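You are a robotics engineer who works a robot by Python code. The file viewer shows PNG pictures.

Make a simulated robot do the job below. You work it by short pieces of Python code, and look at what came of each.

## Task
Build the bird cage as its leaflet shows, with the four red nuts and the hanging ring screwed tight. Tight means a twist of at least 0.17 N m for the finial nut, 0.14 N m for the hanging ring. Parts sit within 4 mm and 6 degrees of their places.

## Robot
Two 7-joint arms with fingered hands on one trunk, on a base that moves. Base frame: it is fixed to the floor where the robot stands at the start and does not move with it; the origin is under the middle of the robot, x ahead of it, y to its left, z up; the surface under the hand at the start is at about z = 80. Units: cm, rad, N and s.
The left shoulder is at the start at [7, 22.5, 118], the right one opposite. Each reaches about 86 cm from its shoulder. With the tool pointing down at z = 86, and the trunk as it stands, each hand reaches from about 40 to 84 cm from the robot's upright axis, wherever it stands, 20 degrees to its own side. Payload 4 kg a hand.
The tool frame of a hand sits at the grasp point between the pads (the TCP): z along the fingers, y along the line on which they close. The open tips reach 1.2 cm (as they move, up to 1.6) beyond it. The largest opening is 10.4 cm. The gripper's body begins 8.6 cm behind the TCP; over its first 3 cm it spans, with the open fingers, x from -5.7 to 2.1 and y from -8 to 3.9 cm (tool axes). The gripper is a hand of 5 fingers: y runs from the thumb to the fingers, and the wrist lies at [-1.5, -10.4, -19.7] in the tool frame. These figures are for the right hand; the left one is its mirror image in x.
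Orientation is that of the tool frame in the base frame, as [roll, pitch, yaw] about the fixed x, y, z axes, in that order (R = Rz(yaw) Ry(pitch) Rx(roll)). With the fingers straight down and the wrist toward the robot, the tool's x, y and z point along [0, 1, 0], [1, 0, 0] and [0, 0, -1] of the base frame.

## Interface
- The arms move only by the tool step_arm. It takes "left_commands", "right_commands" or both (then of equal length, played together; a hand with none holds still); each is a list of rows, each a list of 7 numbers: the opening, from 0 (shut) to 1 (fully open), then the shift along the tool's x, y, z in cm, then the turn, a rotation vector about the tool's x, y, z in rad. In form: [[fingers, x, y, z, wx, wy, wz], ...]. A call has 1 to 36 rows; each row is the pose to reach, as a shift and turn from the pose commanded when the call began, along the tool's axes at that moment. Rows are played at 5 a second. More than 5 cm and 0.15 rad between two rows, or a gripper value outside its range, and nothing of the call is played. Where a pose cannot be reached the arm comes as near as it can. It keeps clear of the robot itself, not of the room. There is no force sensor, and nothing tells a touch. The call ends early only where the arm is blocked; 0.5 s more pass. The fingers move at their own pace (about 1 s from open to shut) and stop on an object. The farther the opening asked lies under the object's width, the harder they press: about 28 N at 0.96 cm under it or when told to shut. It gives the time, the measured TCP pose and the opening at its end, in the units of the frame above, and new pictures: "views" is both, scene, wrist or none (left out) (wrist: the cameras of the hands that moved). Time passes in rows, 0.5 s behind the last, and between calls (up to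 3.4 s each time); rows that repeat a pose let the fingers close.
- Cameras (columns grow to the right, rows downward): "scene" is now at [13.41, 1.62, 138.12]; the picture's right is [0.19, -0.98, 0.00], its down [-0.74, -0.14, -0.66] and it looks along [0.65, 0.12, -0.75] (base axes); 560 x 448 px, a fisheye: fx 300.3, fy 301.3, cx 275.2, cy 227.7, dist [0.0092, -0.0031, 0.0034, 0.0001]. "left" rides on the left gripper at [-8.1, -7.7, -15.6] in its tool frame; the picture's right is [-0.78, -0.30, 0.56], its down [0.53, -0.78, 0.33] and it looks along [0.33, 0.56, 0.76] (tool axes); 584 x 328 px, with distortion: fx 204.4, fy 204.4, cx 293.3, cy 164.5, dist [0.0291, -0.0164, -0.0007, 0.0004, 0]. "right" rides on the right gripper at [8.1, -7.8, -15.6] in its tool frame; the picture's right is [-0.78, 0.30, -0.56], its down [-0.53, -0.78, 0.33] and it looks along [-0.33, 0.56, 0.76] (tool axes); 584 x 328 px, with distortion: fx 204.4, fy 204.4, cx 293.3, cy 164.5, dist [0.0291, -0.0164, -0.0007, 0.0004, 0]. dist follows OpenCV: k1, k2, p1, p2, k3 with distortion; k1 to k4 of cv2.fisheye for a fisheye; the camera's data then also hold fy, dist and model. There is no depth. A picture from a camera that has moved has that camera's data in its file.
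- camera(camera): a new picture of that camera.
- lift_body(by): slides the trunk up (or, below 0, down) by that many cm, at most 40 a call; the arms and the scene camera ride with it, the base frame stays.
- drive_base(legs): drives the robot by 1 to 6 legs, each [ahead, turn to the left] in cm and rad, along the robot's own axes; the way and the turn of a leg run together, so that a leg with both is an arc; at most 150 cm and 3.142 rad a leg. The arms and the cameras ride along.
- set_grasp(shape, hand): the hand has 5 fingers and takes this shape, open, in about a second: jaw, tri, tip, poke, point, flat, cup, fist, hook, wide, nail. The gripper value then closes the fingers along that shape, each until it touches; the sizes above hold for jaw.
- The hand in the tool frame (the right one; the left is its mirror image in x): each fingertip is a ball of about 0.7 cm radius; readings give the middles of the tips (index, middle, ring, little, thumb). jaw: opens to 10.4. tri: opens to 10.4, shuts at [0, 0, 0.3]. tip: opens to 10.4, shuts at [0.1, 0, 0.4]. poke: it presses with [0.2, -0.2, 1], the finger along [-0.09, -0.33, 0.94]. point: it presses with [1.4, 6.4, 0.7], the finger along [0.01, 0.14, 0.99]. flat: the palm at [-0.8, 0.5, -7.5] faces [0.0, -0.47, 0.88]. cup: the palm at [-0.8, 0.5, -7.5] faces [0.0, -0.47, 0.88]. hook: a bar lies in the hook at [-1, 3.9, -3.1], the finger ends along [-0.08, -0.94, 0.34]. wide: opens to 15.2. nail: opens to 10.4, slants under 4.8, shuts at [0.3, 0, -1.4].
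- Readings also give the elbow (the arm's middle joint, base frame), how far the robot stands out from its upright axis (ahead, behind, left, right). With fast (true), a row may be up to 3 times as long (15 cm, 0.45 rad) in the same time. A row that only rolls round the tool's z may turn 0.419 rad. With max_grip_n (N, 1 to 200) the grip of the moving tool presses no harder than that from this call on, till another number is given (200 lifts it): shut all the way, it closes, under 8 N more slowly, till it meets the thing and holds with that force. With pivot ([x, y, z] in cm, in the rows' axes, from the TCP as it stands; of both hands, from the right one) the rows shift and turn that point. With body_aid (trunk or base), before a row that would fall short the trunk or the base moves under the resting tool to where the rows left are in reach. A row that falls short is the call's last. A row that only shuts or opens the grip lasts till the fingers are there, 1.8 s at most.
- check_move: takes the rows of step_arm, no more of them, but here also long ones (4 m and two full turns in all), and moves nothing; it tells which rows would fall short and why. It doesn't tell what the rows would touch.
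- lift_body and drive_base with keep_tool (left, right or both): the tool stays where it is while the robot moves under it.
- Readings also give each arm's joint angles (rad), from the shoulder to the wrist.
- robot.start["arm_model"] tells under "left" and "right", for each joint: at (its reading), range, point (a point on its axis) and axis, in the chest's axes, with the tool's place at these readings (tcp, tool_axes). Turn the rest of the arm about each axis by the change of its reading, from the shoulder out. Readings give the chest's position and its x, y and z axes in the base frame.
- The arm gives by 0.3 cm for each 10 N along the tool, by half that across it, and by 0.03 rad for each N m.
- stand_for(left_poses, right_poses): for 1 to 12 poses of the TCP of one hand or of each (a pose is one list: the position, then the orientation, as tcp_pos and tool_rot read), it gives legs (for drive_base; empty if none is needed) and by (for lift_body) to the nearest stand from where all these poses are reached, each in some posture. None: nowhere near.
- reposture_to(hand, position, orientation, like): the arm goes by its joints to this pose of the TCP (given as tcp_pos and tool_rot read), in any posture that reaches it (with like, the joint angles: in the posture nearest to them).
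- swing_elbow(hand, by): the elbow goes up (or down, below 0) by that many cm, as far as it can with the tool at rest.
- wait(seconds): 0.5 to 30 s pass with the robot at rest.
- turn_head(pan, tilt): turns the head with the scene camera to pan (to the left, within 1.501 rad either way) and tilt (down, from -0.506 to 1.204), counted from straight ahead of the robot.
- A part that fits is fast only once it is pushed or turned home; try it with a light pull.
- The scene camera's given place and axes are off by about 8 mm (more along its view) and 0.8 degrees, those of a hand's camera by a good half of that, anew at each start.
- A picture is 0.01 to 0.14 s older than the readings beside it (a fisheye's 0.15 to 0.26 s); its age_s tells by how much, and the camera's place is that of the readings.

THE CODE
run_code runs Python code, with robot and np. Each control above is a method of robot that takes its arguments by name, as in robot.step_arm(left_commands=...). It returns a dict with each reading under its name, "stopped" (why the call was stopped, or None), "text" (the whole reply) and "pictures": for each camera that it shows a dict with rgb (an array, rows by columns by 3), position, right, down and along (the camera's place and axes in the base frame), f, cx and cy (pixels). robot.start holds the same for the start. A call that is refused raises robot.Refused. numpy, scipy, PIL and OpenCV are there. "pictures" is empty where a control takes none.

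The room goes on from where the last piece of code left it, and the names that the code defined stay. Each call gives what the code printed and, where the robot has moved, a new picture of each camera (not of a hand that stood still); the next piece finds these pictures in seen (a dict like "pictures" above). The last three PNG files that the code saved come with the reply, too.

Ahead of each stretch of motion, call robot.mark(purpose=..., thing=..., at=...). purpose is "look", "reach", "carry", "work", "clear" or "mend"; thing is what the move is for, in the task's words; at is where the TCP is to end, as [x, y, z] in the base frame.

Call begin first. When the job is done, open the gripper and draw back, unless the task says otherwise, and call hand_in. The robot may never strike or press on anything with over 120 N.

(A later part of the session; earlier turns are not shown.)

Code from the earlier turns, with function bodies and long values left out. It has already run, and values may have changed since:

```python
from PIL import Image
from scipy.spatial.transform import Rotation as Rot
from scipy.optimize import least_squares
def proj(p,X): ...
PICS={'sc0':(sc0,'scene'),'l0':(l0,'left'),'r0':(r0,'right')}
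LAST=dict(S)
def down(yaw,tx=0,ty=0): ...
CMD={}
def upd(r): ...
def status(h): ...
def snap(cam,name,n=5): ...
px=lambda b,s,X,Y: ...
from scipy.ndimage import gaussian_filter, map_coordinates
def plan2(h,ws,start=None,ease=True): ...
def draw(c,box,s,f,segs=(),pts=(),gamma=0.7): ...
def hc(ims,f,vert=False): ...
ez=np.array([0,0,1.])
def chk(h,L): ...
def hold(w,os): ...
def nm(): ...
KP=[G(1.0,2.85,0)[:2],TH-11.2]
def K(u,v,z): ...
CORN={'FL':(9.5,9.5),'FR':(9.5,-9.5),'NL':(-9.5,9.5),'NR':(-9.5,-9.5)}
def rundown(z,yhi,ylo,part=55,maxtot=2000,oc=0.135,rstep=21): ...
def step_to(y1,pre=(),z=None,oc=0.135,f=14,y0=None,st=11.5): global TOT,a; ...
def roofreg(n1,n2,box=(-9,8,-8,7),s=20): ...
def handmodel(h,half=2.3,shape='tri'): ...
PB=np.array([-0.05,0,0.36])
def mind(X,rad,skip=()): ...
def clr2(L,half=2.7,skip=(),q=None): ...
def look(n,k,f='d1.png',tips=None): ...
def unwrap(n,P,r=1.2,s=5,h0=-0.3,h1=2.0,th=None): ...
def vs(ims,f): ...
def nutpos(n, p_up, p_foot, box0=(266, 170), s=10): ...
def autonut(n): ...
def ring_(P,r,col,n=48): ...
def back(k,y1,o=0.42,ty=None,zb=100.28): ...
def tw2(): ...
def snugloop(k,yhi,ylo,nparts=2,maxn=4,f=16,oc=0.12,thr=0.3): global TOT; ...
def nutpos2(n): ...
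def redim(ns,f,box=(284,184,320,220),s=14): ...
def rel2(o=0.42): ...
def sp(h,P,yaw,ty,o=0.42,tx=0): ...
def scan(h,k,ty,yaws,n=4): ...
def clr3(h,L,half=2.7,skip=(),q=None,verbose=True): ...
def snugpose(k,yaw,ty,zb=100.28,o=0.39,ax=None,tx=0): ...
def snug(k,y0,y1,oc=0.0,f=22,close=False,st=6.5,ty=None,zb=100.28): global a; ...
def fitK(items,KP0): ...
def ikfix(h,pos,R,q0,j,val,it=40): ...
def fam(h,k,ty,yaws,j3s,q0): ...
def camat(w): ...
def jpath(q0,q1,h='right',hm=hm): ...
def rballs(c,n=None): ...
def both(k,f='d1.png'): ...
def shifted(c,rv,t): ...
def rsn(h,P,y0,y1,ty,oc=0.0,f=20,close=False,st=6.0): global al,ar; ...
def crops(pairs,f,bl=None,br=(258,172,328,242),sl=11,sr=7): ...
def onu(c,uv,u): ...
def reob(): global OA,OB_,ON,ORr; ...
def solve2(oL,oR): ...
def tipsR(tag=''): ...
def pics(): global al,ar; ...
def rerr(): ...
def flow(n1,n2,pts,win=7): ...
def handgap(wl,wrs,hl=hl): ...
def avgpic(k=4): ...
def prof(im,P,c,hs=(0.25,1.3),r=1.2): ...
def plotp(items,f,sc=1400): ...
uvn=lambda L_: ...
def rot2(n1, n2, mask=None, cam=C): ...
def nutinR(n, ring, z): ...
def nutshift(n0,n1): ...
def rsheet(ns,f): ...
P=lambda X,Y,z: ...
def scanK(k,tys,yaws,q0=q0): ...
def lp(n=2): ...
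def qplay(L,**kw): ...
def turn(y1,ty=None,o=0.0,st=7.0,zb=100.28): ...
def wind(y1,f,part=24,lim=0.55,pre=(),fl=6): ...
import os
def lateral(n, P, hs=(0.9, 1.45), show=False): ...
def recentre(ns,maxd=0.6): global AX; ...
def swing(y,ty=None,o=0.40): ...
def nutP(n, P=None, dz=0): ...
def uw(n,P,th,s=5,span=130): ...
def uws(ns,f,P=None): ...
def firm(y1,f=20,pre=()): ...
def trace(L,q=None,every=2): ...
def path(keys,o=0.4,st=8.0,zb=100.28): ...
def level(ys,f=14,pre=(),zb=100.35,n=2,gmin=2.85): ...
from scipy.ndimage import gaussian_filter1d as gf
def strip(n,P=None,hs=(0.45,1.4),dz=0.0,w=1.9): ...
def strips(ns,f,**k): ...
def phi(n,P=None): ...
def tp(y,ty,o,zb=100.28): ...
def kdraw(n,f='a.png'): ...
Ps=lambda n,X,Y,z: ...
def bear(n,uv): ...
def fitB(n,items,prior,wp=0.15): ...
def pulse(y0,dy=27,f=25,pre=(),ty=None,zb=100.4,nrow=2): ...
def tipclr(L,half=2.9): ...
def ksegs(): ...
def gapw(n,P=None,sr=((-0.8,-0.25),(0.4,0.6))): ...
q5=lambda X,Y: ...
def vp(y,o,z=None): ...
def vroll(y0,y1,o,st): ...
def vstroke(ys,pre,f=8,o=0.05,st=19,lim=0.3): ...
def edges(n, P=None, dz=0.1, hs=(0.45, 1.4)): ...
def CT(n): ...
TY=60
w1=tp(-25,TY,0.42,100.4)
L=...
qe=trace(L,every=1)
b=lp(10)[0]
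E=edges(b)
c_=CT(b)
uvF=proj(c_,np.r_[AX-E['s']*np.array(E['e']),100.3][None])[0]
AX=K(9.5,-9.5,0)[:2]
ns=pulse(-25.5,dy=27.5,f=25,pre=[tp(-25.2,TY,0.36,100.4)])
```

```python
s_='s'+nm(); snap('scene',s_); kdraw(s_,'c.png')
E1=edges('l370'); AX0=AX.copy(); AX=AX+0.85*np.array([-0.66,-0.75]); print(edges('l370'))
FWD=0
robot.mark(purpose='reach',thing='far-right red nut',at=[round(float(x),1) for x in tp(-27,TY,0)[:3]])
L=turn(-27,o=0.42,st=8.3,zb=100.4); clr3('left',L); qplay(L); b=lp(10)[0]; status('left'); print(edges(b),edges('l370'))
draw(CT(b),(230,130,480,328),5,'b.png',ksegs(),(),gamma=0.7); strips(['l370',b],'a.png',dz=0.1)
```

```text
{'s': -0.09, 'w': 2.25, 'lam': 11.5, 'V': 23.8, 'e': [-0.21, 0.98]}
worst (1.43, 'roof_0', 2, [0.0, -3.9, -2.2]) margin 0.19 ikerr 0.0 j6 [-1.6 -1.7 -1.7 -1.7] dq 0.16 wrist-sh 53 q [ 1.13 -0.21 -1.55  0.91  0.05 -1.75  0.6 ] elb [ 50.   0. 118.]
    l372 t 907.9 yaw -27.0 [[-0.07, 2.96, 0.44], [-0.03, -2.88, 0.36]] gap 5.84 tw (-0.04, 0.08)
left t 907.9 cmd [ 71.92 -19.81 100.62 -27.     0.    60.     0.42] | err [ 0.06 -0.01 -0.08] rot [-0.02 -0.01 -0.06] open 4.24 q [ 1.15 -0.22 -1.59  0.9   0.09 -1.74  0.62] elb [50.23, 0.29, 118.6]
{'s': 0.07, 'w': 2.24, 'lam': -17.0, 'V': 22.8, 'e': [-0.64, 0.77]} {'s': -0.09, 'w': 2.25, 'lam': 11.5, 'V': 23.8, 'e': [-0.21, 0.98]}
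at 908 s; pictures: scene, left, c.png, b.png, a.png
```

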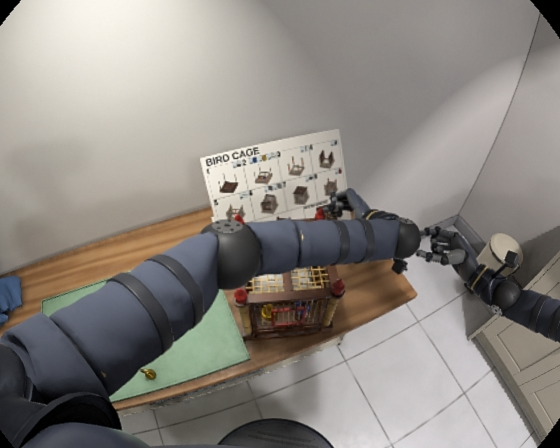

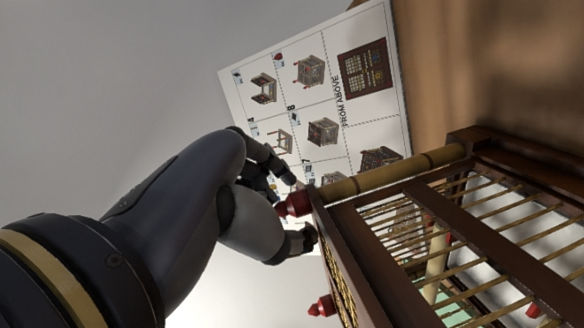

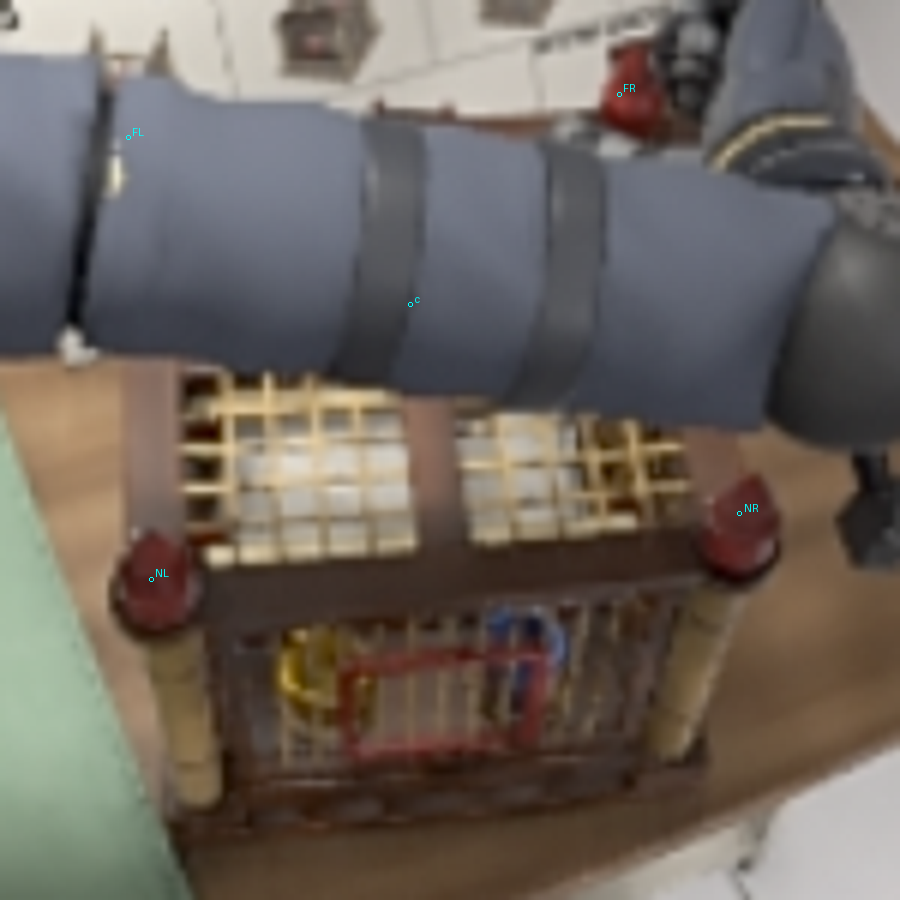

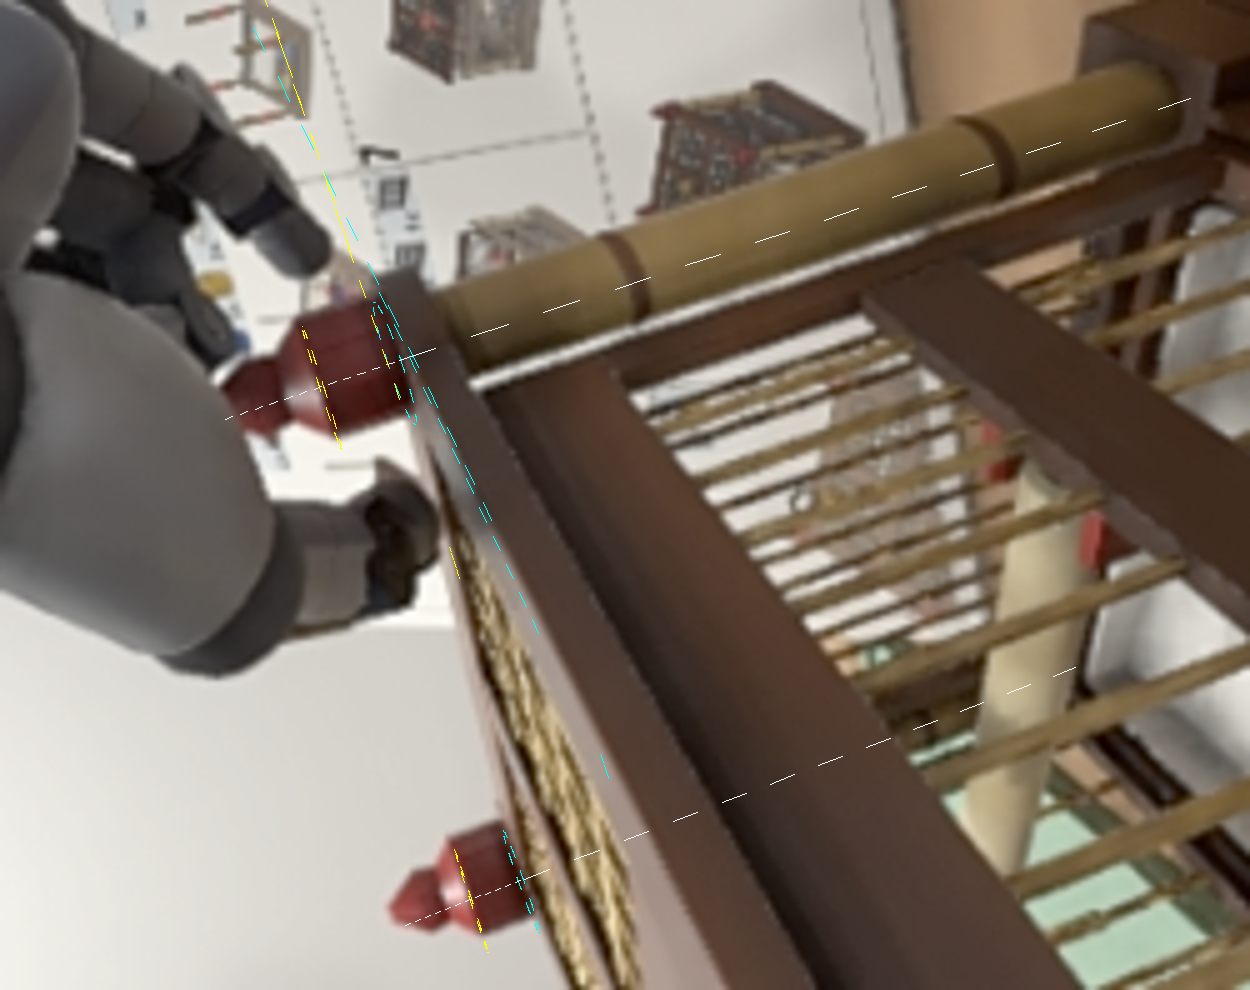

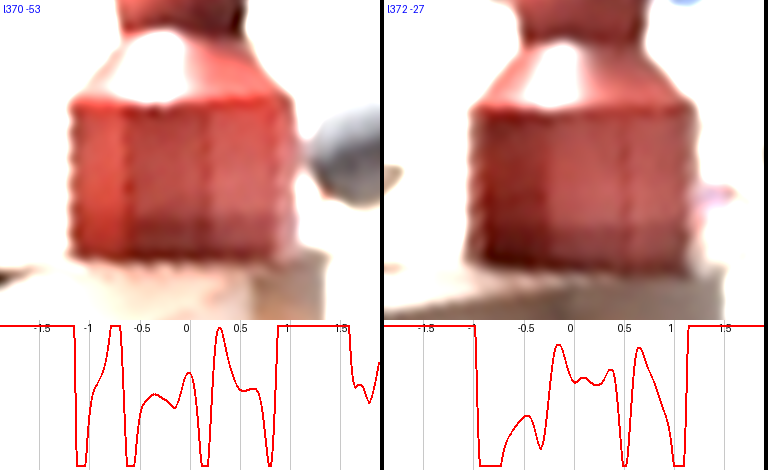

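```python
def depth(n,s=0.0):
    # forward offset of the post against the pinch's middle, from the spacing of the bamboo's two dark rings
    c=CT(n); w=PICS[n][0]['cmd']['left']; P0=w[:3]+down(*w[3:6])@PB; d=P0-c['position']; d[2]=0; D=np.linalg.norm(d); d/=D; e=np.cross([0,0,1],d)
    Z=np.arange(85,98,0.01); ss=np.linspace(-0.25,0.25,7)+s; Sg,Zg=np.meshgrid(ss,Z); X=np.r_[P0[:2],0]-0.95*d-Sg.ravel()[:,None]*e+Zg.ravel()[:,None]*np.array([0,0,1.]); uv=proj(c,X)
    g=np.log(map_coordinates(c['rgb'][...,1].astype(float),[uv[:,1],uv[:,0]],order=1).reshape(Sg.shape).mean(1)+2); hp=gf(g,8)-gf(g,60); zs=[]
    for lo,hi in ((93,97.3),(85.5,90.5)):
        m=(Z>lo)&(Z<hi); i=np.where(m)[0][hp[m].argmin()]; ww=np.clip(-hp[i-30:i+31]+0.4*hp[i],0,None); zs.append((Z[i-30:i+31]*ww).sum()/ww.sum())
    return np.round(zs,2),round(zs[0]-zs[1],3),round(D,2)
for n,t in (('l316','lv14 fwd'),('l320','flick fwd'),('l325','lv14 fwd out'),('l331','FL1 ok'),('l334','FL2 fwd.3'),('l338','NL1 ok'),('l340','NL2 ok'),('l342','NL3 back'),('l358','NR1 ok'),('l360','NR2 ok'),('l362','NR3 ok'),('l364','NR4 back'),('l368','FR open'),('l369','FR1 back'),('l370','after'),('l372','now')):
    print(n,t,PICS[n][0]['cmd']['left'][5],depth(n))
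```

```text
l316 lv14 fwd 68.0 (array([94.77, 87.15]), np.float64(7.619), np.float64(19.46))
l320 flick fwd 68.0 (array([94.77, 87.28]), np.float64(7.497), np.float64(19.46))
l325 lv14 fwd out 72.0 (array([94.75, 87.31]), np.float64(7.441), np.float64(19.33))
l331 FL1 ok 72.0 (array([94.77, 87.18]), np.float64(7.589), np.float64(19.33))
l334 FL2 fwd.3 72.0 (array([94.79, 87.24]), np.float64(7.554), np.float64(19.33))
l338 NL1 ok 77.99999999999996 (array([94.75, 87.02]), np.float64(7.73), np.float64(19.0))
l340 NL2 ok 77.99999999999996 (array([94.78, 87.06]), np.float64(7.714), np.float64(19.0))
l342 NL3 back 77.99999999999996 (array([94.8 , 87.09]), np.float64(7.708), np.float64(19.0))
l358 NR1 ok 67.0 (array([94.85, 87.17]), np.float64(7.682), np.float64(19.48))
l360 NR2 ok 67.0 (array([94.87, 87.17]), np.float64(7.699), np.float64(19.48))
l362 NR3 ok 67.0 (array([94.9, 87.2]), np.float64(7.692), np.float64(19.48))
l364 NR4 back 67.0 (array([94.86, 87.18]), np.float64(7.682), np.float64(19.48))
l368 FR open 60.00000000000001 (array([94.78, 87.12]), np.float64(7.653), np.float64(19.47))
l369 FR1 back 60.00000000000001 (array([94.72, 87.02]), np.float64(7.705), np.float64(19.47))
l370 after 60.00000000000001 (array([94.7, 87. ]), np.float64(7.702), np.float64(19.47))
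l372 now 60.00000000000001 (array([94.89, 87.43]), np.float64(7.46), np.float64(19.47))
at 908 s; pictures: none, as the robot has not moved
```

```python
AX=AX+np.array([0.296,0.155]); FWD=0.08
uvF=proj(CT(b),np.r_[AX,100.3][None])[0]
fitB(b,[(CORN['FL'],q5(390,911),0.8),(CORN['FR'],uvF,1.5)],np.r_[KP[0]+np.array([-0.2,-0.25]),KP[1]-1.3],wp=0.5); print(AX,K(9.5,-9.5,0)); KP[0]=np.array(KP[0])+AX-K(9.5,-9.5,0)[:2]; reob()
clr3('left',[tp(y,TY,0,100.4) for y in (-30,-45,-54.8)])
def pulse(y0,dy=27,f=25,pre=(),ty=None,zb=100.4,nrow=2,bal=7.63):
    global AX
    ty=CMD['left'][5] if ty is None else ty; ns=[]
    qplay(list(pre)+[tp(y0,ty,0.30,zb)]); a,g,d=lp(3); ns.append(a); sp_=depth(a)[1]; off=(bal-sp_)/bal*18.5; E=edges(a); print('      spacing',sp_,'forward off',round(off,2),E)
    if abs(off)>0.45: print('too far off'); return ns
    fw=np.array([-np.sin(np.radians(y0)),np.cos(np.radians(y0))]); AX=AX+0.8*off*fw
    qplay([tp(y0,ty,0.28,zb),tp(y0,ty,0.0,zb)],max_grip_n=6); a,g,d=lp(2); ns.append(a); print('      spacing',depth(a)[1])
    if g>3.1:
        L=[tp(y0-1,ty,0,zb)]+[tp(y0-dy*(i+1)/nrow,ty,0,zb) for i in range(nrow)]+[tp(y0-dy-0.3,ty,0,zb),tp(y0-dy-0.3,ty,0.38,zb)]
        qplay(L,max_grip_n=f,fast=True)
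    else: print('pinch off centre'); qplay(hold(CMD['left'],[0.38]))
    a,g,d=lp(10); ns.append(a); print('      spacing',depth(a)[1],edges(a)); return ns
robot.mark(purpose='work',thing='far-right red nut',at=[round(float(x),1) for x in tp(-54,TY,0)[:3]])
ns=pulse(-27,dy=27.5,f=26); status('left')
strips(ns,'a.png',dz=0.1)
```

```text
[62.88 -9.84 -0.99] [ 0.02  0.01  0.04 -0.03 -0.04]
[ 72.34 -19.4 ] [ 72.21 -19.51   0.  ]
worst (0.88, 'nutNR', 2, [-8.6, -8.4, -16.6]) margin 0.23 ikerr 0.0 j6 [-1.7 -1.6 -1.5] dq 0.3 wrist-sh 51 q [ 1.15  0.11 -1.65  1.43  0.01 -1.51  0.49] elb [ 54.  10. 118.]
    l373 t 908.6 yaw -27.0 [[-0.1, 2.14, 0.38], [-0.01, -2.08, 0.25]] gap 4.22 tw (-0.09, 0.13)
      spacing 7.595 forward off 0.08 {'s': 0.02, 'w': 2.28, 'lam': 17.5, 'V': 21.3, 'e': [-0.64, 0.77]}
    l374 t 910.1 yaw -27.0 [[-0.02, 1.61, 0.41], [-0.01, -1.74, 0.35]] gap 3.35 tw (-0.01, 0.06)
      spacing 7.611
    l375 t 912.4 yaw -54.8 [[0.0, 2.79, 0.41], [0.08, -2.81, 0.2]] gap 5.6 tw (-0.08, 0.21)
      spacing 7.493 {'s': -0.1, 'w': 2.24, 'lam': 12.5, 'V': 24.9, 'e': [-0.21, 0.98]}
left t 912.4 cmd [ 72.21 -19.46 100.62 -54.8    0.    60.     0.38] | err [-0.03 -0.12 -0.04] rot [ 0.06 -0.01  0.17] open 4.08 q [ 1.18  0.1  -1.7   1.42  0.04 -1.51  0.53] elb [54.49, 9.74, 118.59]
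at 912 s; pictures: scene, left, a.png
```

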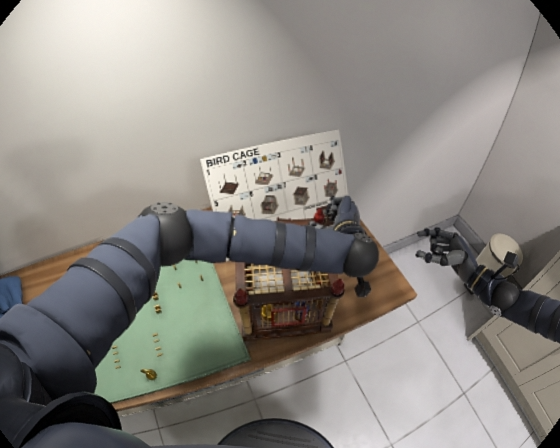

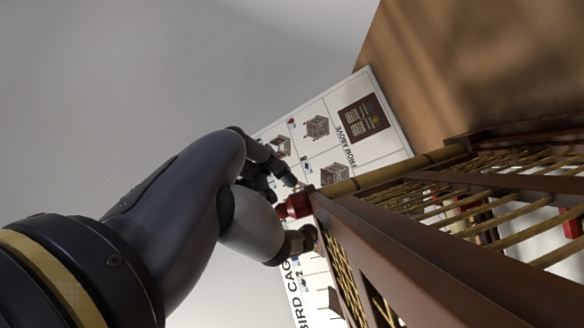

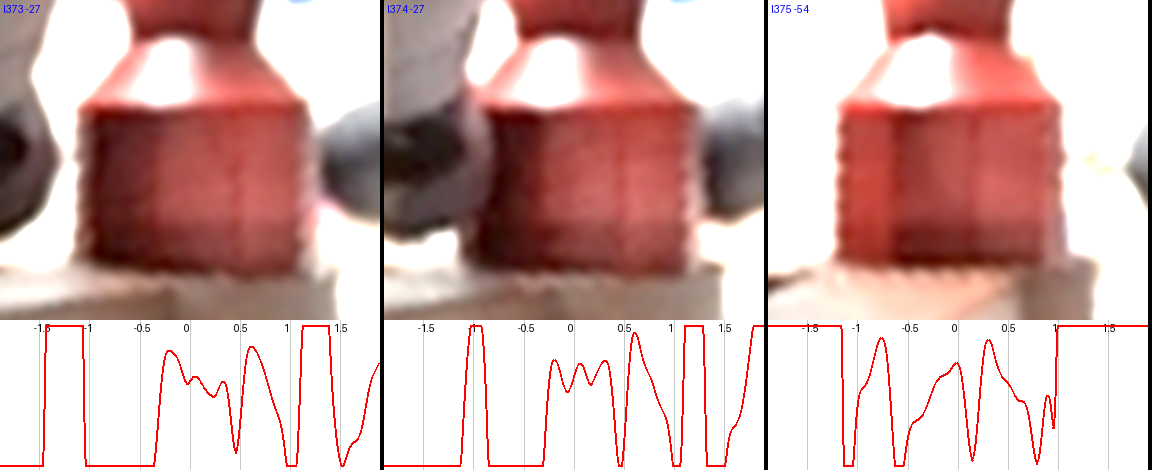

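```python
KP[0]=np.array(KP[0])+np.array([0.1,0.12]); KP[1]+=0.5; reob(); print(KP)
AX=K(9.5,9.5,0)[:2]; TY=68; FWD=0.08
w1=tp(-81,TY,0.42,100.4)
L=plan2('left',[dict(d=[0,0,6.5],o=0.42,yaw=-54,ty=54,v=2.5),dict(p=[71,-10,109],yaw=-66,ty=50,v=4,w=8),dict(p=w1[:3]+[0,0,6.5],yaw=-84,ty=60,v=4,w=8),dict(p=w1[:3],yaw=-81,ty=TY,v=2.2)])
print(tipclr(L),len(L)); qe=trace(L,every=1); chk('left',L)
_=trace([tp(y,TY,0,100.4) for y in (-80,-79,-78,-90,-105)],q=qe,every=1)
```

```text
[array([63.11, -9.62]), np.float64(-0.4888989814960766)]
['1.0nutFR', '2.2nutFR', '3.1nutFR', '4.3nutFR', '6.6nutFR', '5.8nutFL', '3.7nutFL', '2.8nutFL', '1.9nutFL', '1.0nutFL', '0.5roof_'] 11
[-54.  -0.  58.] [ 1.19  0.13 -1.61  1.48  0.07 -1.53  0.48] dq 0.08 mg 0.48 e 0.00 clr 1.6 nutNR elb [ 55.  11. 119.]
[-54.   0.  56.] [ 1.21  0.15 -1.55  1.53  0.11 -1.55  0.43] dq 0.07 mg 0.46 e 0.00 clr 3.5 nutNR elb [ 55.  11. 120.]
[-56.   0.  54.] [ 1.21  0.23 -1.5   1.64  0.15 -1.55  0.39] dq 0.11 mg 0.46 e 0.00 clr 4.5 nutFR elb [ 56.  14. 120.]
[-60.   0.  52.] [ 1.21  0.36 -1.47  1.8   0.19 -1.51  0.35] dq 0.16 mg 0.50 e 0.00 clr 5.1 nutFR elb [ 56.  18. 121.]
[-65.  -0.  51.] [ 1.2   0.53 -1.45  1.95  0.21 -1.42  0.3 ] dq 0.16 mg 0.56 e 0.00 clr 6.8 nutFR elb [ 56.  23. 121.]
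[-71.  -1.  53.] [ 1.17  0.7  -1.45  2.06  0.2  -1.27  0.24] dq 0.17 mg 0.45 e 0.00 clr 7.4 nutFL elb [ 54.  29. 121.]
[-77.  -1.  57.] [ 1.12  0.87 -1.45  2.13  0.13 -1.06  0.17] dq 0.21 mg 0.39 e 0.00 clr 4.2 nutNL elb [ 52.  34. 122.]
[-82.  -0.  60.] [ 1.05  0.98 -1.45  2.14  0.03 -0.91  0.14] dq 0.16 mg 0.38 e 0.00 clr 3.5 nutNL elb [ 50.  37. 122.]
[-83.   0.  63.] [ 0.96  1.   -1.43  2.12 -0.1  -0.85  0.16] dq 0.13 mg 0.40 e 0.00 clr 2.9 nutNL elb [ 49.  38. 121.]
[-82.   0.  65.] [ 0.86  0.96 -1.4   2.08 -0.25 -0.87  0.2 ] dq 0.14 mg 0.44 e 0.00 clr 1.9 nutNL elb [ 48.  38. 118.]
[-81.   0.  68.] [ 0.78  0.92 -1.38  2.03 -0.39 -0.87  0.24] dq 0.14 mg 0.49 e 0.00 clr 1.0 roof_13 elb [ 47.  37. 116.]
every row is in reach
left fingertips at the last pose, as now bent (base frame): [[73.3, -2.9, 100.4], [68.4, -0.6, 103.2], [68.2, -0.3, 105.0], [67.9, -0.4, 106.4], [72.2, 2.5, 100.5]]
[-80.   0.  68.] [ 0.75  0.91 -1.35  2.03 -0.39 -0.89  0.22] dq 0.02 mg 0.49 e 0.00 clr 1.0 roof_13 elb [ 47.  37. 116.]
[-79.   0.  68.] [ 0.74  0.9  -1.33  2.03 -0.38 -0.91  0.21] dq 0.02 mg 0.49 e 0.00 clr 0.7 discNL_3 elb [ 47.  36. 116.]
[-78.   0.  68.] [ 0.72  0.88 -1.31  2.02 -0.38 -0.93  0.19] dq 0.02 mg 0.49 e 0.00 clr 0.4 discNL_4 elb [ 47.  36. 115.]
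[-90.   0.  68.] [ 0.73  1.   -1.31  2.01 -0.39 -0.63  0.2 ] dq 0.31 mg 0.50 e 0.00 clr 0.9 roof_13 elb [ 46.  39. 117.]
[-105.    0.   68.] [ 0.74  1.08 -1.28  1.93 -0.44 -0.22  0.22] dq 0.41 mg 0.59 e 0.00 clr 1.0 roof_13 elb [ 45.  41. 119.]
at 912 s; pictures: scene
```

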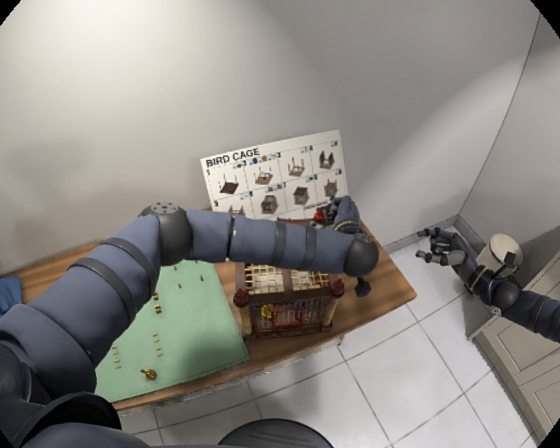

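```python
robot.mark(purpose='reach',thing='far-left red nut',at=[round(float(x),1) for x in w1[:3]])
qplay(L); b=lp(10)[0]; status('left'); strips([b],'a.png',dz=0.1); E=edges(b); print(E,depth(b,E['s']))
s_='s'+nm(); snap('scene',s_); kdraw(s_,'b.png')
```

```text
l376 t 915.1 yaw -81.0 [[-0.01, 2.86, 0.33], [-0.04, -2.97, 0.35]] gap 5.83 tw (0.03, -0.02)
left t 915.1 cmd [ 72.46  -0.24 100.58 -81.     0.    68.     0.42] | err [-0.06 -0.05 -0.09] rot [ 0.03 -0.12  0.14] open 4.4 q [ 1.    0.93 -1.66  2.03 -0.41 -0.94  0.41] elb [49.89, 36.32, 119.85]
{'s': -0.07, 'w': 2.23, 'lam': -1.0, 'V': 21.1, 'e': [0.24, 0.97]} (array([94.72, 87.07]), np.float64(7.645), np.float64(19.46))
at 915 s; pictures: scene, left, a.png, b.png
```

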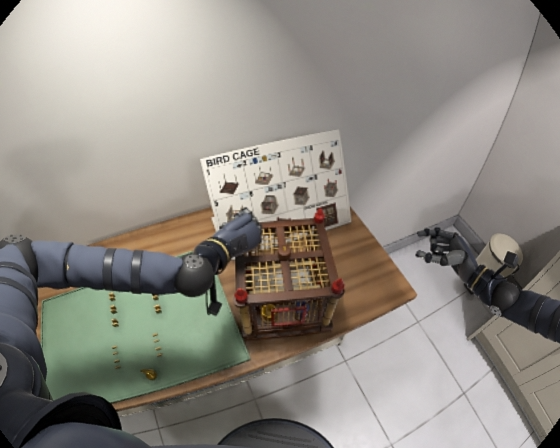

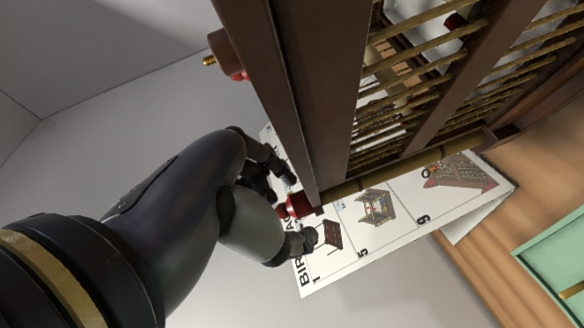

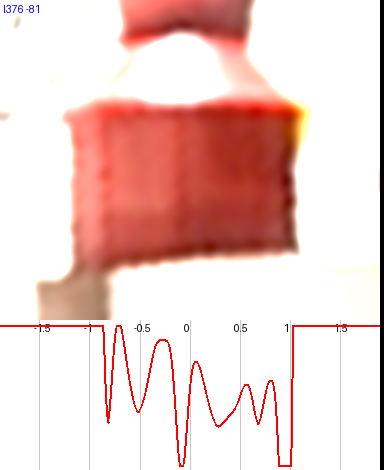

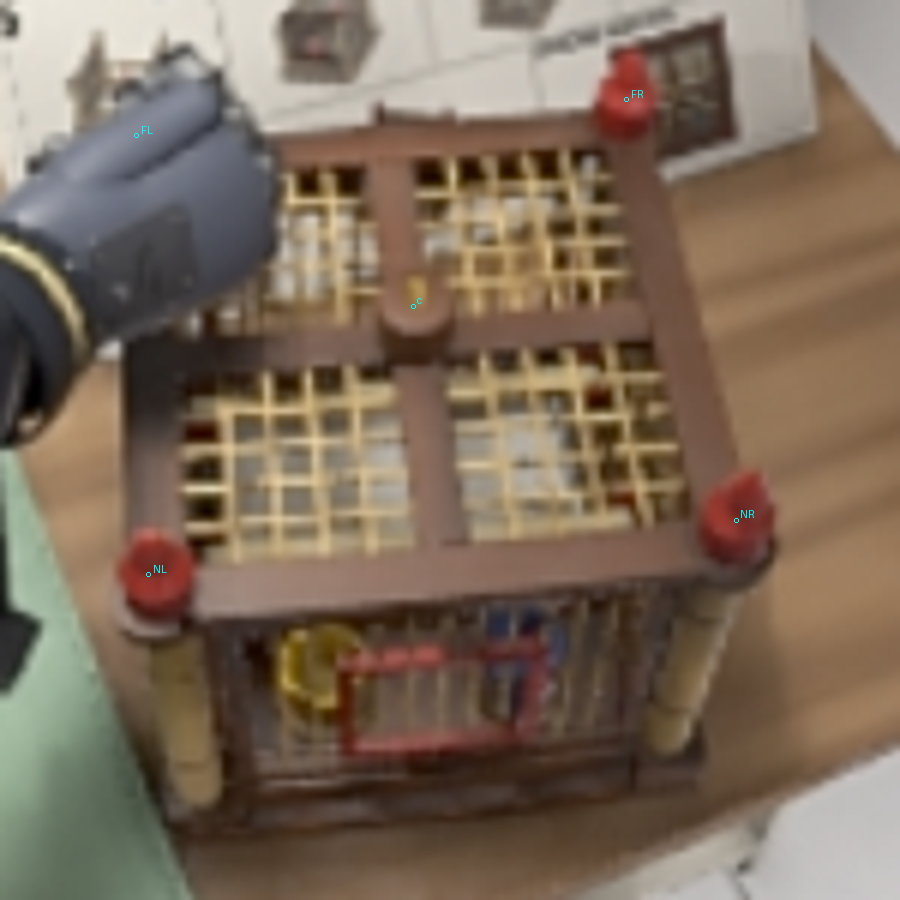

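```python
AX=AX+0.09*np.array(E['e']); TY=72
L=path([(-92,72),(-140.5,72)],o=0.40,st=8.0,zb=100.4); chk('left',L+[tp(y,72,0,100.4) for y in (-149,-158,-167)])
robot.mark(purpose='work',thing='far-left red nut',at=[round(float(x),1) for x in tp(-167,TY,0)[:3]])
ns=pulse(-141,dy=26.5,f=26,pre=L,ty=72); status('left')
strips(ns,'a.png',dz=0.1)
```

```text
every row is in reach
left fingertips at the last pose, as now bent (base frame): [[69.9, -1.0, 100.4], [72.1, 4.2, 102.8], [72.4, 4.5, 104.6], [72.5, 4.9, 105.9], [75.7, 0.4, 100.4]]
    l378 t 918.6 yaw -141.0 [[-0.09, 2.24, 0.4], [0.02, -2.35, 0.3]] gap 4.59 tw (-0.11, 0.1)
      spacing 7.603 forward off 0.07 {'s': 0.03, 'w': 2.22, 'lam': -15.5, 'V': 18.1, 'e': [0.96, 0.27]}
    l379 t 919.9 yaw -141.0 [[0.07, 1.55, 0.37], [-0.07, -1.78, 0.29]] gap 3.33 tw (0.14, 0.08)
      spacing 7.658
    l380 t 922.1 yaw -167.8 [[0.11, 2.68, 0.42], [0.01, -2.82, 0.28]] gap 5.5 tw (0.1, 0.14)
      spacing 7.781 {'s': 0.22, 'w': 2.33, 'lam': 11.5, 'V': 17.7, 'e': [0.98, -0.19]}
left t 922.1 cmd [  72.69    0.09  100.56 -167.8     0.     72.      0.38] | err [-0.06 -0.06 -0.05] rot [ 0.24  0.14 -0.2 ] open 3.95 q [ 1.47  0.68 -2.32  0.95 -2.88 -1.44  2.66] elb [56.09, 28.34, 127.15]
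at 922 s; pictures: scene, left, a.png
```

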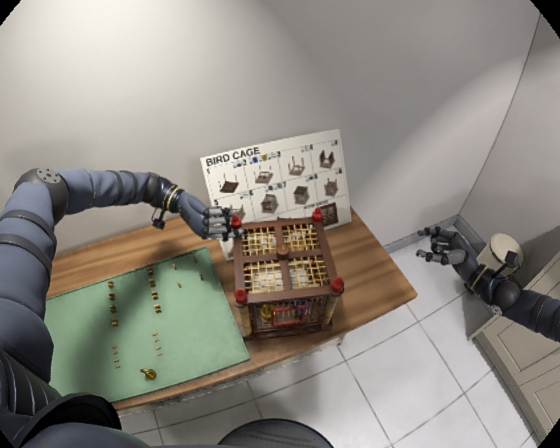

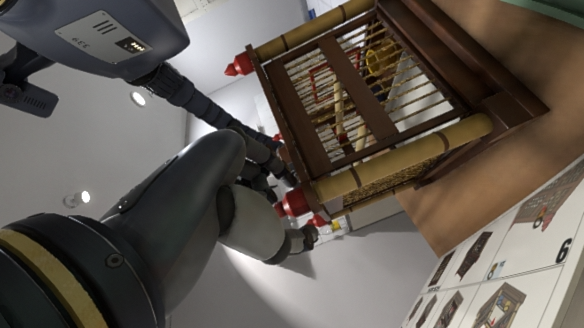

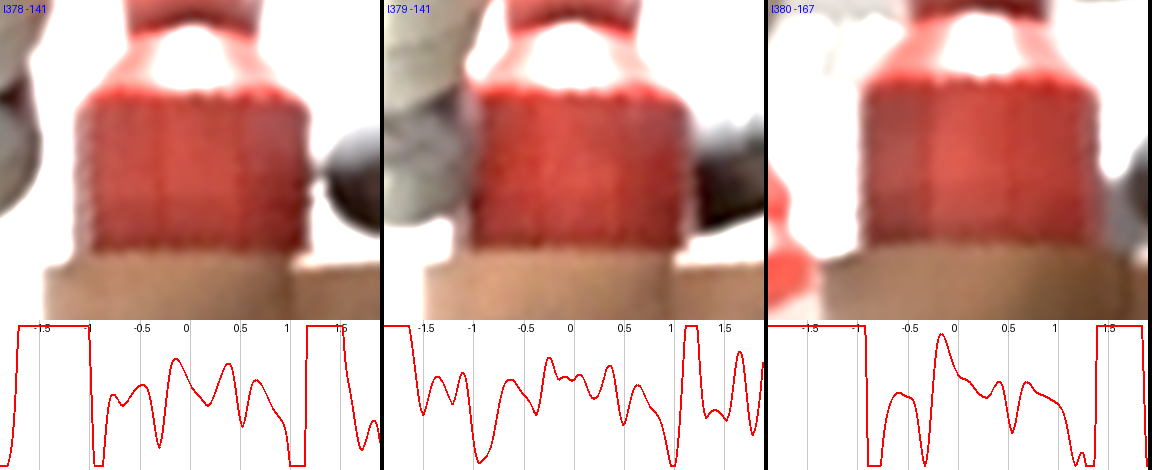

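```python
KP[0]=np.array(KP[0])+np.array([-0.02,0.35]); KP[1]+=0.9; reob()
RC=np.array([43.99,23.55]); RH=88.
def ringsegs(p,hd,zc=3.24,R=1.47,rb=1.2,hb=1.4,ax=ez):
    p=np.array(p,float); ax=np.array(ax,float); u=np.array([np.cos(np.radians(hd)),np.sin(np.radians(hd)),0]); u=u-ax*(u@ax); u/=np.linalg.norm(u); v=np.cross(ax,u); t=np.linspace(0,2*np.pi,41); S=[]
    for h_,col in ((0,'cyan'),(hb,'yellow')):
        Q=[p+h_*ax+rb*(np.cos(x)*u+np.sin(x)*v) for x in t]; S+=[(Q[i],Q[i+1],col) for i in range(0,40,2)]
    Q=[p+zc*ax+R*(np.cos(x)*u+np.sin(x)*ax) for x in t]; S+=[(Q[i],Q[i+1],'magenta') for i in range(0,40,2)]
    return S
def rdraw(n,p,hd,f,half=32,s=9,cam=None,**k):
    c=(CT(n) if cam is None else cam); uv=proj(c,(np.array(p)+[0,0,2.2])[None])[0].round().astype(int); H_,W_=c['rgb'].shape[:2]
    x0=int(np.clip(uv[0]-half,0,W_-2*half)); y0=int(np.clip(uv[1]-half,0,H_-2*half)); box=(x0,y0,x0+2*half,y0+2*half)
    draw(c,box,s,f,ringsegs(p,hd,**k),(),gamma=0.7); return box
ims=[]
for n in ('l158','l159','l192','l193'):
    print(n,rdraw(n,np.r_[RC,80.85],RH,'t.png',half=36,s=6)); ims.append(Image.open('t.png').copy())
os.remove('t.png'); hc(ims,'a.png')
w1=np.r_[RC,89.5,-2,0,0,0.42]
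L=plan2('left',[dict(t=[0,0,-4],d=[0,0,0.5],o=0.42,yaw=-160,v=2.5),dict(p=[62,12,102],yaw=-120,ty=76,v=4,w=8.3),dict(p=[54,16,100],yaw=-85,ty=66,v=4,w=8.3),dict(p=[48,20,95],yaw=-40,ty=35,v=4,w=8.3),dict(p=w1[:3],yaw=-2,ty=0,v=3,w=8.3)])
print(tipclr(L),len(L)); qe=trace(L,every=2); chk('left',L)
```

```text
l158 (321, 152, 393, 224)
l159 (301, 137, 373, 209)
l192 (263, 108, 335, 180)
l193 (241, 91, 313, 163)
['1.1nutFL', '2.6roof_', '3.6roof_', '4.6roof_', '5.8roof_', '7.0roof_', '8.0roof_', '8.8roof_', '9.5roof_', '10.0discN', '10.6discN', '11.3discN', '12.0discN', '12.8ring_', '11.5ring_', '10.3ring_', '9.2ring_', '8.1ring_', '7.1ring_', '6.1ring_', '5.2ring_', '4.5ring_', '3.9ring_', '3.6ring_'] 24
[-163.    0.   72.] [ 1.57  0.77 -2.45  1.11 -2.78 -1.35  2.59] dq 0.16 mg 0.08 e 0.00 clr 2.7 roof_16 elb [ 55.  31. 130.]
[-150.    1.   73.] [ 1.68  1.04 -2.49  1.49 -2.75 -1.04  2.51] dq 0.20 mg 0.08 e 0.00 clr 5.2 roof_16 elb [ 51.  39. 132.]
[-134.    1.   75.] [ 1.56  1.36 -2.33  1.83 -2.73 -0.71  2.38] dq 0.16 mg 0.14 e 0.00 clr 7.0 roof_16 elb [ 43.  46. 130.]
[-116.   -1.   75.] [ 1.1   1.56 -1.97  2.08 -2.3  -0.52  1.89] dq 0.31 mg 0.43 e 0.00 clr 8.5 nutNL elb [ 37.  49. 130.]
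[-99.  -2.  71.] [ 0.78  1.61 -1.83  2.29 -1.59 -0.61  1.2 ] dq 0.34 mg 0.22 e 0.00 clr 8.7 nutNL elb [ 35.  49. 131.]
[-84.  -2.  66.] [ 0.53  1.57 -1.74  2.44 -1.2  -0.89  0.85] dq 0.15 mg 0.07 e 0.00 clr 9.5 discNL_3 elb [ 36.  49. 129.]
[-68.  -5.  57.] [ 0.36  1.5  -1.63  2.5  -0.98 -1.11  0.82] dq 0.11 mg 0.01 e 0.46 clr 10.4 discNL_3 elb [ 36.  48. 127.]
[-55.  -4.  48.] [ 0.26  1.45 -1.52  2.5  -0.77 -1.27  0.87] dq 0.10 mg 0.01 e 2.53 clr 11.5 discNL_3 elb [ 36.  48. 126.]
[-44.  -2.  38.] [ 0.2   1.41 -1.41  2.5  -0.55 -1.39  0.97] dq 0.11 mg 0.01 e 3.80 clr 10.6 ring_2 elb [ 36.  48. 124.]
[-31.  -2.  28.] [ 0.13  1.43 -1.33  2.5  -0.44 -1.38  1.21] dq 0.14 mg 0.01 e 3.49 clr 9.0 ring_2 elb [ 36.  48. 125.]
[-19.  -3.  17.] [ 0.06  1.49 -1.3   2.5  -0.41 -1.29  1.53] dq 0.16 mg 0.01 e 2.07 clr 7.5 ring_2 elb [ 36.  49. 127.]
[-8. -2.  5.] [-0.    1.55 -1.29  2.5  -0.4  -1.17  1.87] dq 0.17 mg 0.01 e 0.00 clr 6.4 ring_2 elb [ 36.  49. 129.]
[-2. -0.  0.] [-0.03  1.57 -1.29  2.47 -0.42 -1.11  2.05] dq 0.18 mg 0.04 e 0.00 clr 6.0 ring_2 elb [ 36.  49. 129.]
left hand would fall short: row 14, 15, 16, 17, 18, 19, 20, 21, 22, 23 (row 14: joint 4 at its end (1 is at the shoulder); short by 1.2 cm and 0.14 rad; another posture of the arm reaches the last pose; with body_aid the robot looks for a place from which the rows are in reach)
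left fingertips at the last pose, as now bent (base frame): [[46.8, 23.4, 89.1], [43.7, 24.3, 94.3], [43.5, 26.0, 95.1], [43.4, 27.1, 95.7], [41.3, 23.6, 89.2]]
at 922 s; pictures: scene, a.png
```

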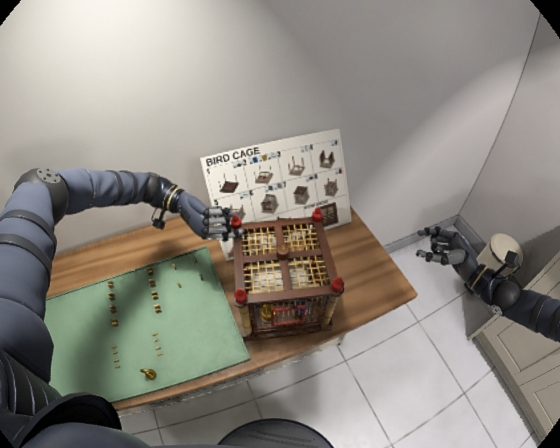

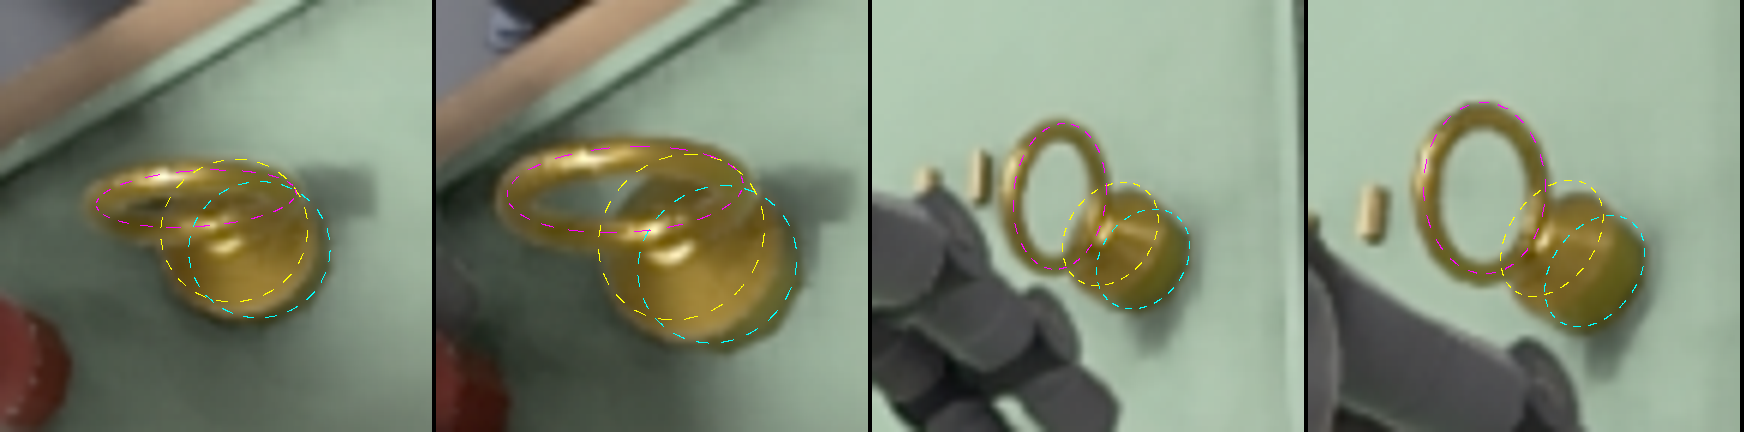

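```python
w1=np.r_[RC,88.3,-2,0,0,0.42]
L=plan2('left',[dict(t=[0,0,-4],d=[0,0,0.5],o=0.42,yaw=-160,v=2.5),dict(p=[66,12,102],yaw=-120,ty=74,v=4,w=8.3),dict(p=[63,18,97],yaw=-85,ty=62,v=4,w=8.3),dict(p=[56,22,91.5],yaw=-40,ty=30,v=4,w=8.3),dict(p=w1[:3],yaw=-2,ty=0,v=3,w=8.3)])
print(tipclr(L),len(L)); qe=trace(L,every=2); chk('left',L)
_=trace([np.r_[RC,z,-2,0,0,0.4] for z in (86,84,82)],q=qe,every=1)
```

```text
['1.1nutFL', '2.4nutFL', '3.5roof_', '4.6roof_', '5.7roof_', '7.0roof_', '8.0roof_', '9.1roof_', '10.2roof_', '11.4roof_', '12.7roof_', '13.8roof_', '14.7roof_', '15.5roof_', '15.0ring_', '13.5ring_', '11.9ring_', '10.2ring_', '8.3ring_', '6.1ring_', '4.2ring_', '2.6ring_', '2.0ring_', '2.7ring_'] 24
[-163.    0.   72.] [ 1.57  0.76 -2.45  1.11 -2.78 -1.35  2.6 ] dq 0.15 mg 0.08 e 0.00 clr 2.7 roof_16 elb [ 55.  31. 130.]
[-150.    0.   73.] [ 1.67  1.01 -2.49  1.44 -2.74 -1.07  2.53] dq 0.17 mg 0.08 e 0.00 clr 5.2 roof_16 elb [ 51.  38. 132.]
[-134.    1.   73.] [ 1.62  1.29 -2.38  1.74 -2.71 -0.75  2.44] dq 0.16 mg 0.15 e 0.00 clr 7.0 roof_16 elb [ 45.  44. 130.]
[-117.   -1.   73.] [ 1.27  1.49 -2.05  1.96 -2.44 -0.5   2.14] dq 0.21 mg 0.42 e 0.00 clr 8.7 roof_16 elb [ 39.  48. 129.]
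[-100.   -2.   68.] [ 0.93  1.54 -1.8   2.09 -1.74 -0.44  1.52] dq 0.38 mg 0.42 e 0.00 clr 10.0 roof_16 elb [ 37.  48. 129.]
[-86.  -2.  62.] [ 0.72  1.53 -1.68  2.19 -1.13 -0.59  1.04] dq 0.26 mg 0.32 e 0.00 clr 9.2 ring_2 elb [ 37.  48. 129.]
[-70.  -4.  54.] [ 0.59  1.51 -1.58  2.27 -0.81 -0.76  0.93] dq 0.14 mg 0.25 e 0.00 clr 10.2 ring_2 elb [ 37.  48. 128.]
[-57.  -4.  44.] [ 0.5   1.48 -1.5   2.32 -0.56 -0.89  0.94] dq 0.12 mg 0.19 e 0.00 clr 12.3 discNL_3 elb [ 37.  48. 127.]
[-46.  -2.  35.] [ 0.45  1.46 -1.42  2.35 -0.33 -1.    1.01] dq 0.11 mg 0.17 e 0.00 clr 11.4 ring_2 elb [ 37.  48. 126.]
[-33.  -1.  25.] [ 0.36  1.47 -1.37  2.37 -0.24 -1.07  1.2 ] dq 0.12 mg 0.14 e 0.00 clr 8.4 ring_2 elb [ 37.  48. 126.]
[-20.  -3.  15.] [ 0.24  1.5  -1.36  2.41 -0.3  -1.1   1.53] dq 0.16 mg 0.10 e 0.00 clr 5.4 ring_2 elb [ 36.  48. 127.]
[-8. -1.  5.] [ 0.11  1.53 -1.37  2.43 -0.38 -1.11  1.87] dq 0.17 mg 0.08 e 0.00 clr 4.4 ring_2 elb [ 36.  49. 128.]
[-2.  0.  0.] [ 0.05  1.54 -1.38  2.43 -0.43 -1.1   2.05] dq 0.18 mg 0.08 e 0.00 clr 5.0 ring_2 elb [ 36.  49. 128.]
every row is in reach
left fingertips at the last pose, as now bent (base frame): [[46.8, 23.4, 87.9], [43.7, 24.3, 93.1], [43.5, 26.0, 93.9], [43.4, 27.1, 94.5], [41.3, 23.6, 88.0]]
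[-2.  0.  0.] [ 0.02  1.48 -1.36  2.36 -0.45 -1.09  2.06] dq 0.07 mg 0.15 e 0.00 clr 3.4 ring_2 elb [ 35.  49. 126.]
[-2.  0.  0.] [-0.01  1.43 -1.34  2.3  -0.47 -1.08  2.06] dq 0.06 mg 0.22 e 0.00 clr 2.3 ring_2 elb [ 35.  48. 125.]
[-2.  0.  0.] [-0.04  1.37 -1.31  2.23 -0.49 -1.06  2.06] dq 0.07 mg 0.28 e 0.00 clr 0.6 ring_2 elb [ 35.  48. 123.]
at 922 s; pictures: scene
```

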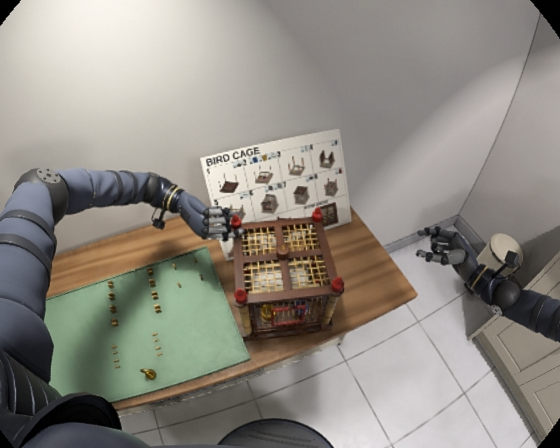

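```python
robot.mark(purpose='reach',thing='hanging ring',at=[float(RC[0]),float(RC[1]),82.0])
qplay(L,max_grip_n=10); status('left')
upd(robot.set_grasp(shape='tri',hand='left')); CMD['left'][6]=1.0
b='l'+nm(); snap('left',b,8); print(b,LAST['left_fingertips'])
print(rdraw(b,np.r_[RC,80.85],RH,'a.png',half=30,s=14,hb=0.95,rb=1.25))
```

```text
left t 927.3 cmd [43.99 23.55 88.3  -2.    0.    0.    0.42] | err [ 0.06  0.   -0.02] rot [ 0.05 -0.15 -0.11] open 4.28 q [ 0.88  1.53 -2.22  2.44 -0.44 -1.12  2.08] elb [36.72, 48.41, 128.67]
l381 [[-0.76, 5.62, 0.4], [0.72, 5.58, 0.37], [2.53, -0.65, -5.61], [3.57, -0.81, -6.17], [0.07, -5.89, 0.17]]
(292, 182, 352, 242)
at 933 s; pictures: scene, left, a.png
```

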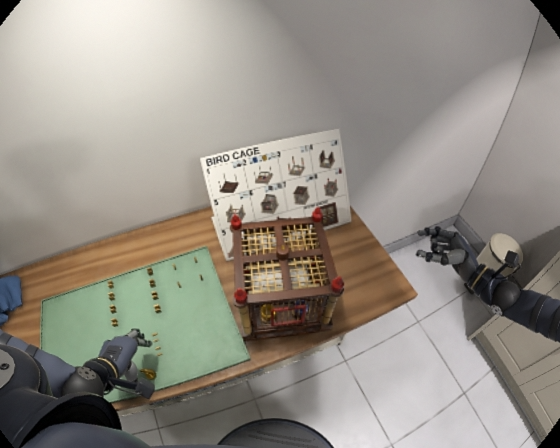

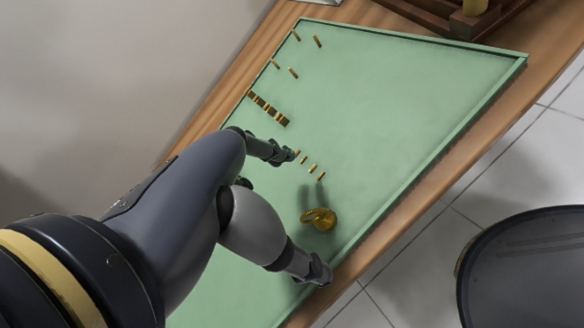

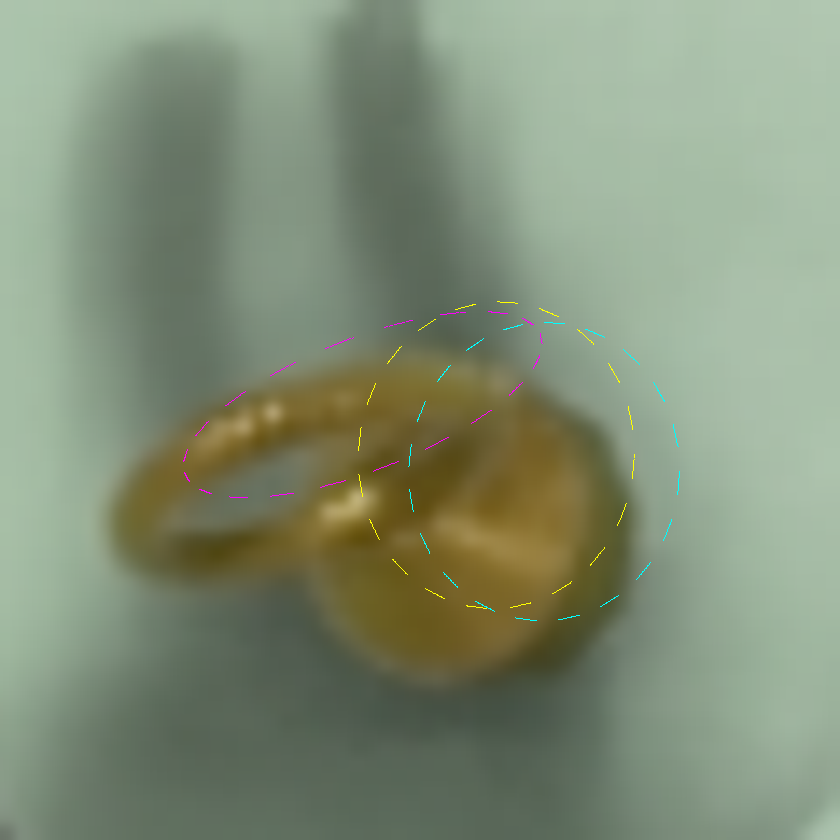

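```python
bx=(292,182); Q=lambda pts,bx=bx,s=14:np.array([px(bx,s,*p) for p in pts])
def curvefit(c,curves,x0,build,prior):
    def f(x):
        r=[]
        for uv,Pw in zip(curves,build(x)):
            Qp=proj(c,Pw); a_,b_=Qp[:-1],Qp[1:]; d=b_-a_
            for u in uv:
                t=np.clip(((u-a_)*d).sum(1)/(d*d).sum(1),0,1); e=u-a_-t[:,None]*d; j=np.argmin((e*e).sum(1)); r.append((d[j,0]*e[j,1]-d[j,1]*e[j,0])/np.linalg.norm(d[j]))
        return np.r_[np.array(r)/0.4,(x-x0)/prior]
    s=least_squares(f,x0); print('rms',round(np.sqrt(np.mean(s.fun**2))*0.4,2),s.x.round(2)); return s.x
tt=np.linspace(0,2*np.pi,181)
def ringc(x):
    p=np.array(x[:3]); Rm=Rot.from_euler('xy',x[7:9],degrees=True).as_matrix(); ax=Rm[:,2]; u=Rm@np.array([np.cos(np.radians(x[3])),np.sin(np.radians(x[3])),0]); v=np.cross(ax,u); cir=np.cos(tt)[:,None]*u+np.sin(tt)[:,None]*v
    return [p+x[4]*cir,p+x[5]*ax+x[4]*cir,p+x[6]*ax+1.47*(np.cos(tt)[:,None]*u+np.sin(tt)[:,None]*ax)]
cur=[Q([(602,430),(630,500),(632,560),(612,625),(560,670)]),Q([(310,570),(345,640),(430,684),(520,655),(572,570),(588,490)]),Q([(135,520),(180,452),(270,408),(380,380),(460,378),(200,556),(280,535),(350,505),(160,555)])]
xr=curvefit(CT(b),cur,np.array([43.4,23.7,80.85,88,1.25,0.95,3.24,0,0]),ringc,np.array([2,2,0.08,10,0.2,0.3,0.2,0.01,0.01]))
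rdraw(b,xr[:3],xr[3],'a.png',half=30,s=14,hb=xr[5],rb=xr[4],zc=xr[6])
```

```text
rms 0.28 [43.82 24.2  80.84 88.08  1.35  0.94  3.26  0.    0.  ]
at 933 s; pictures: a.png
```

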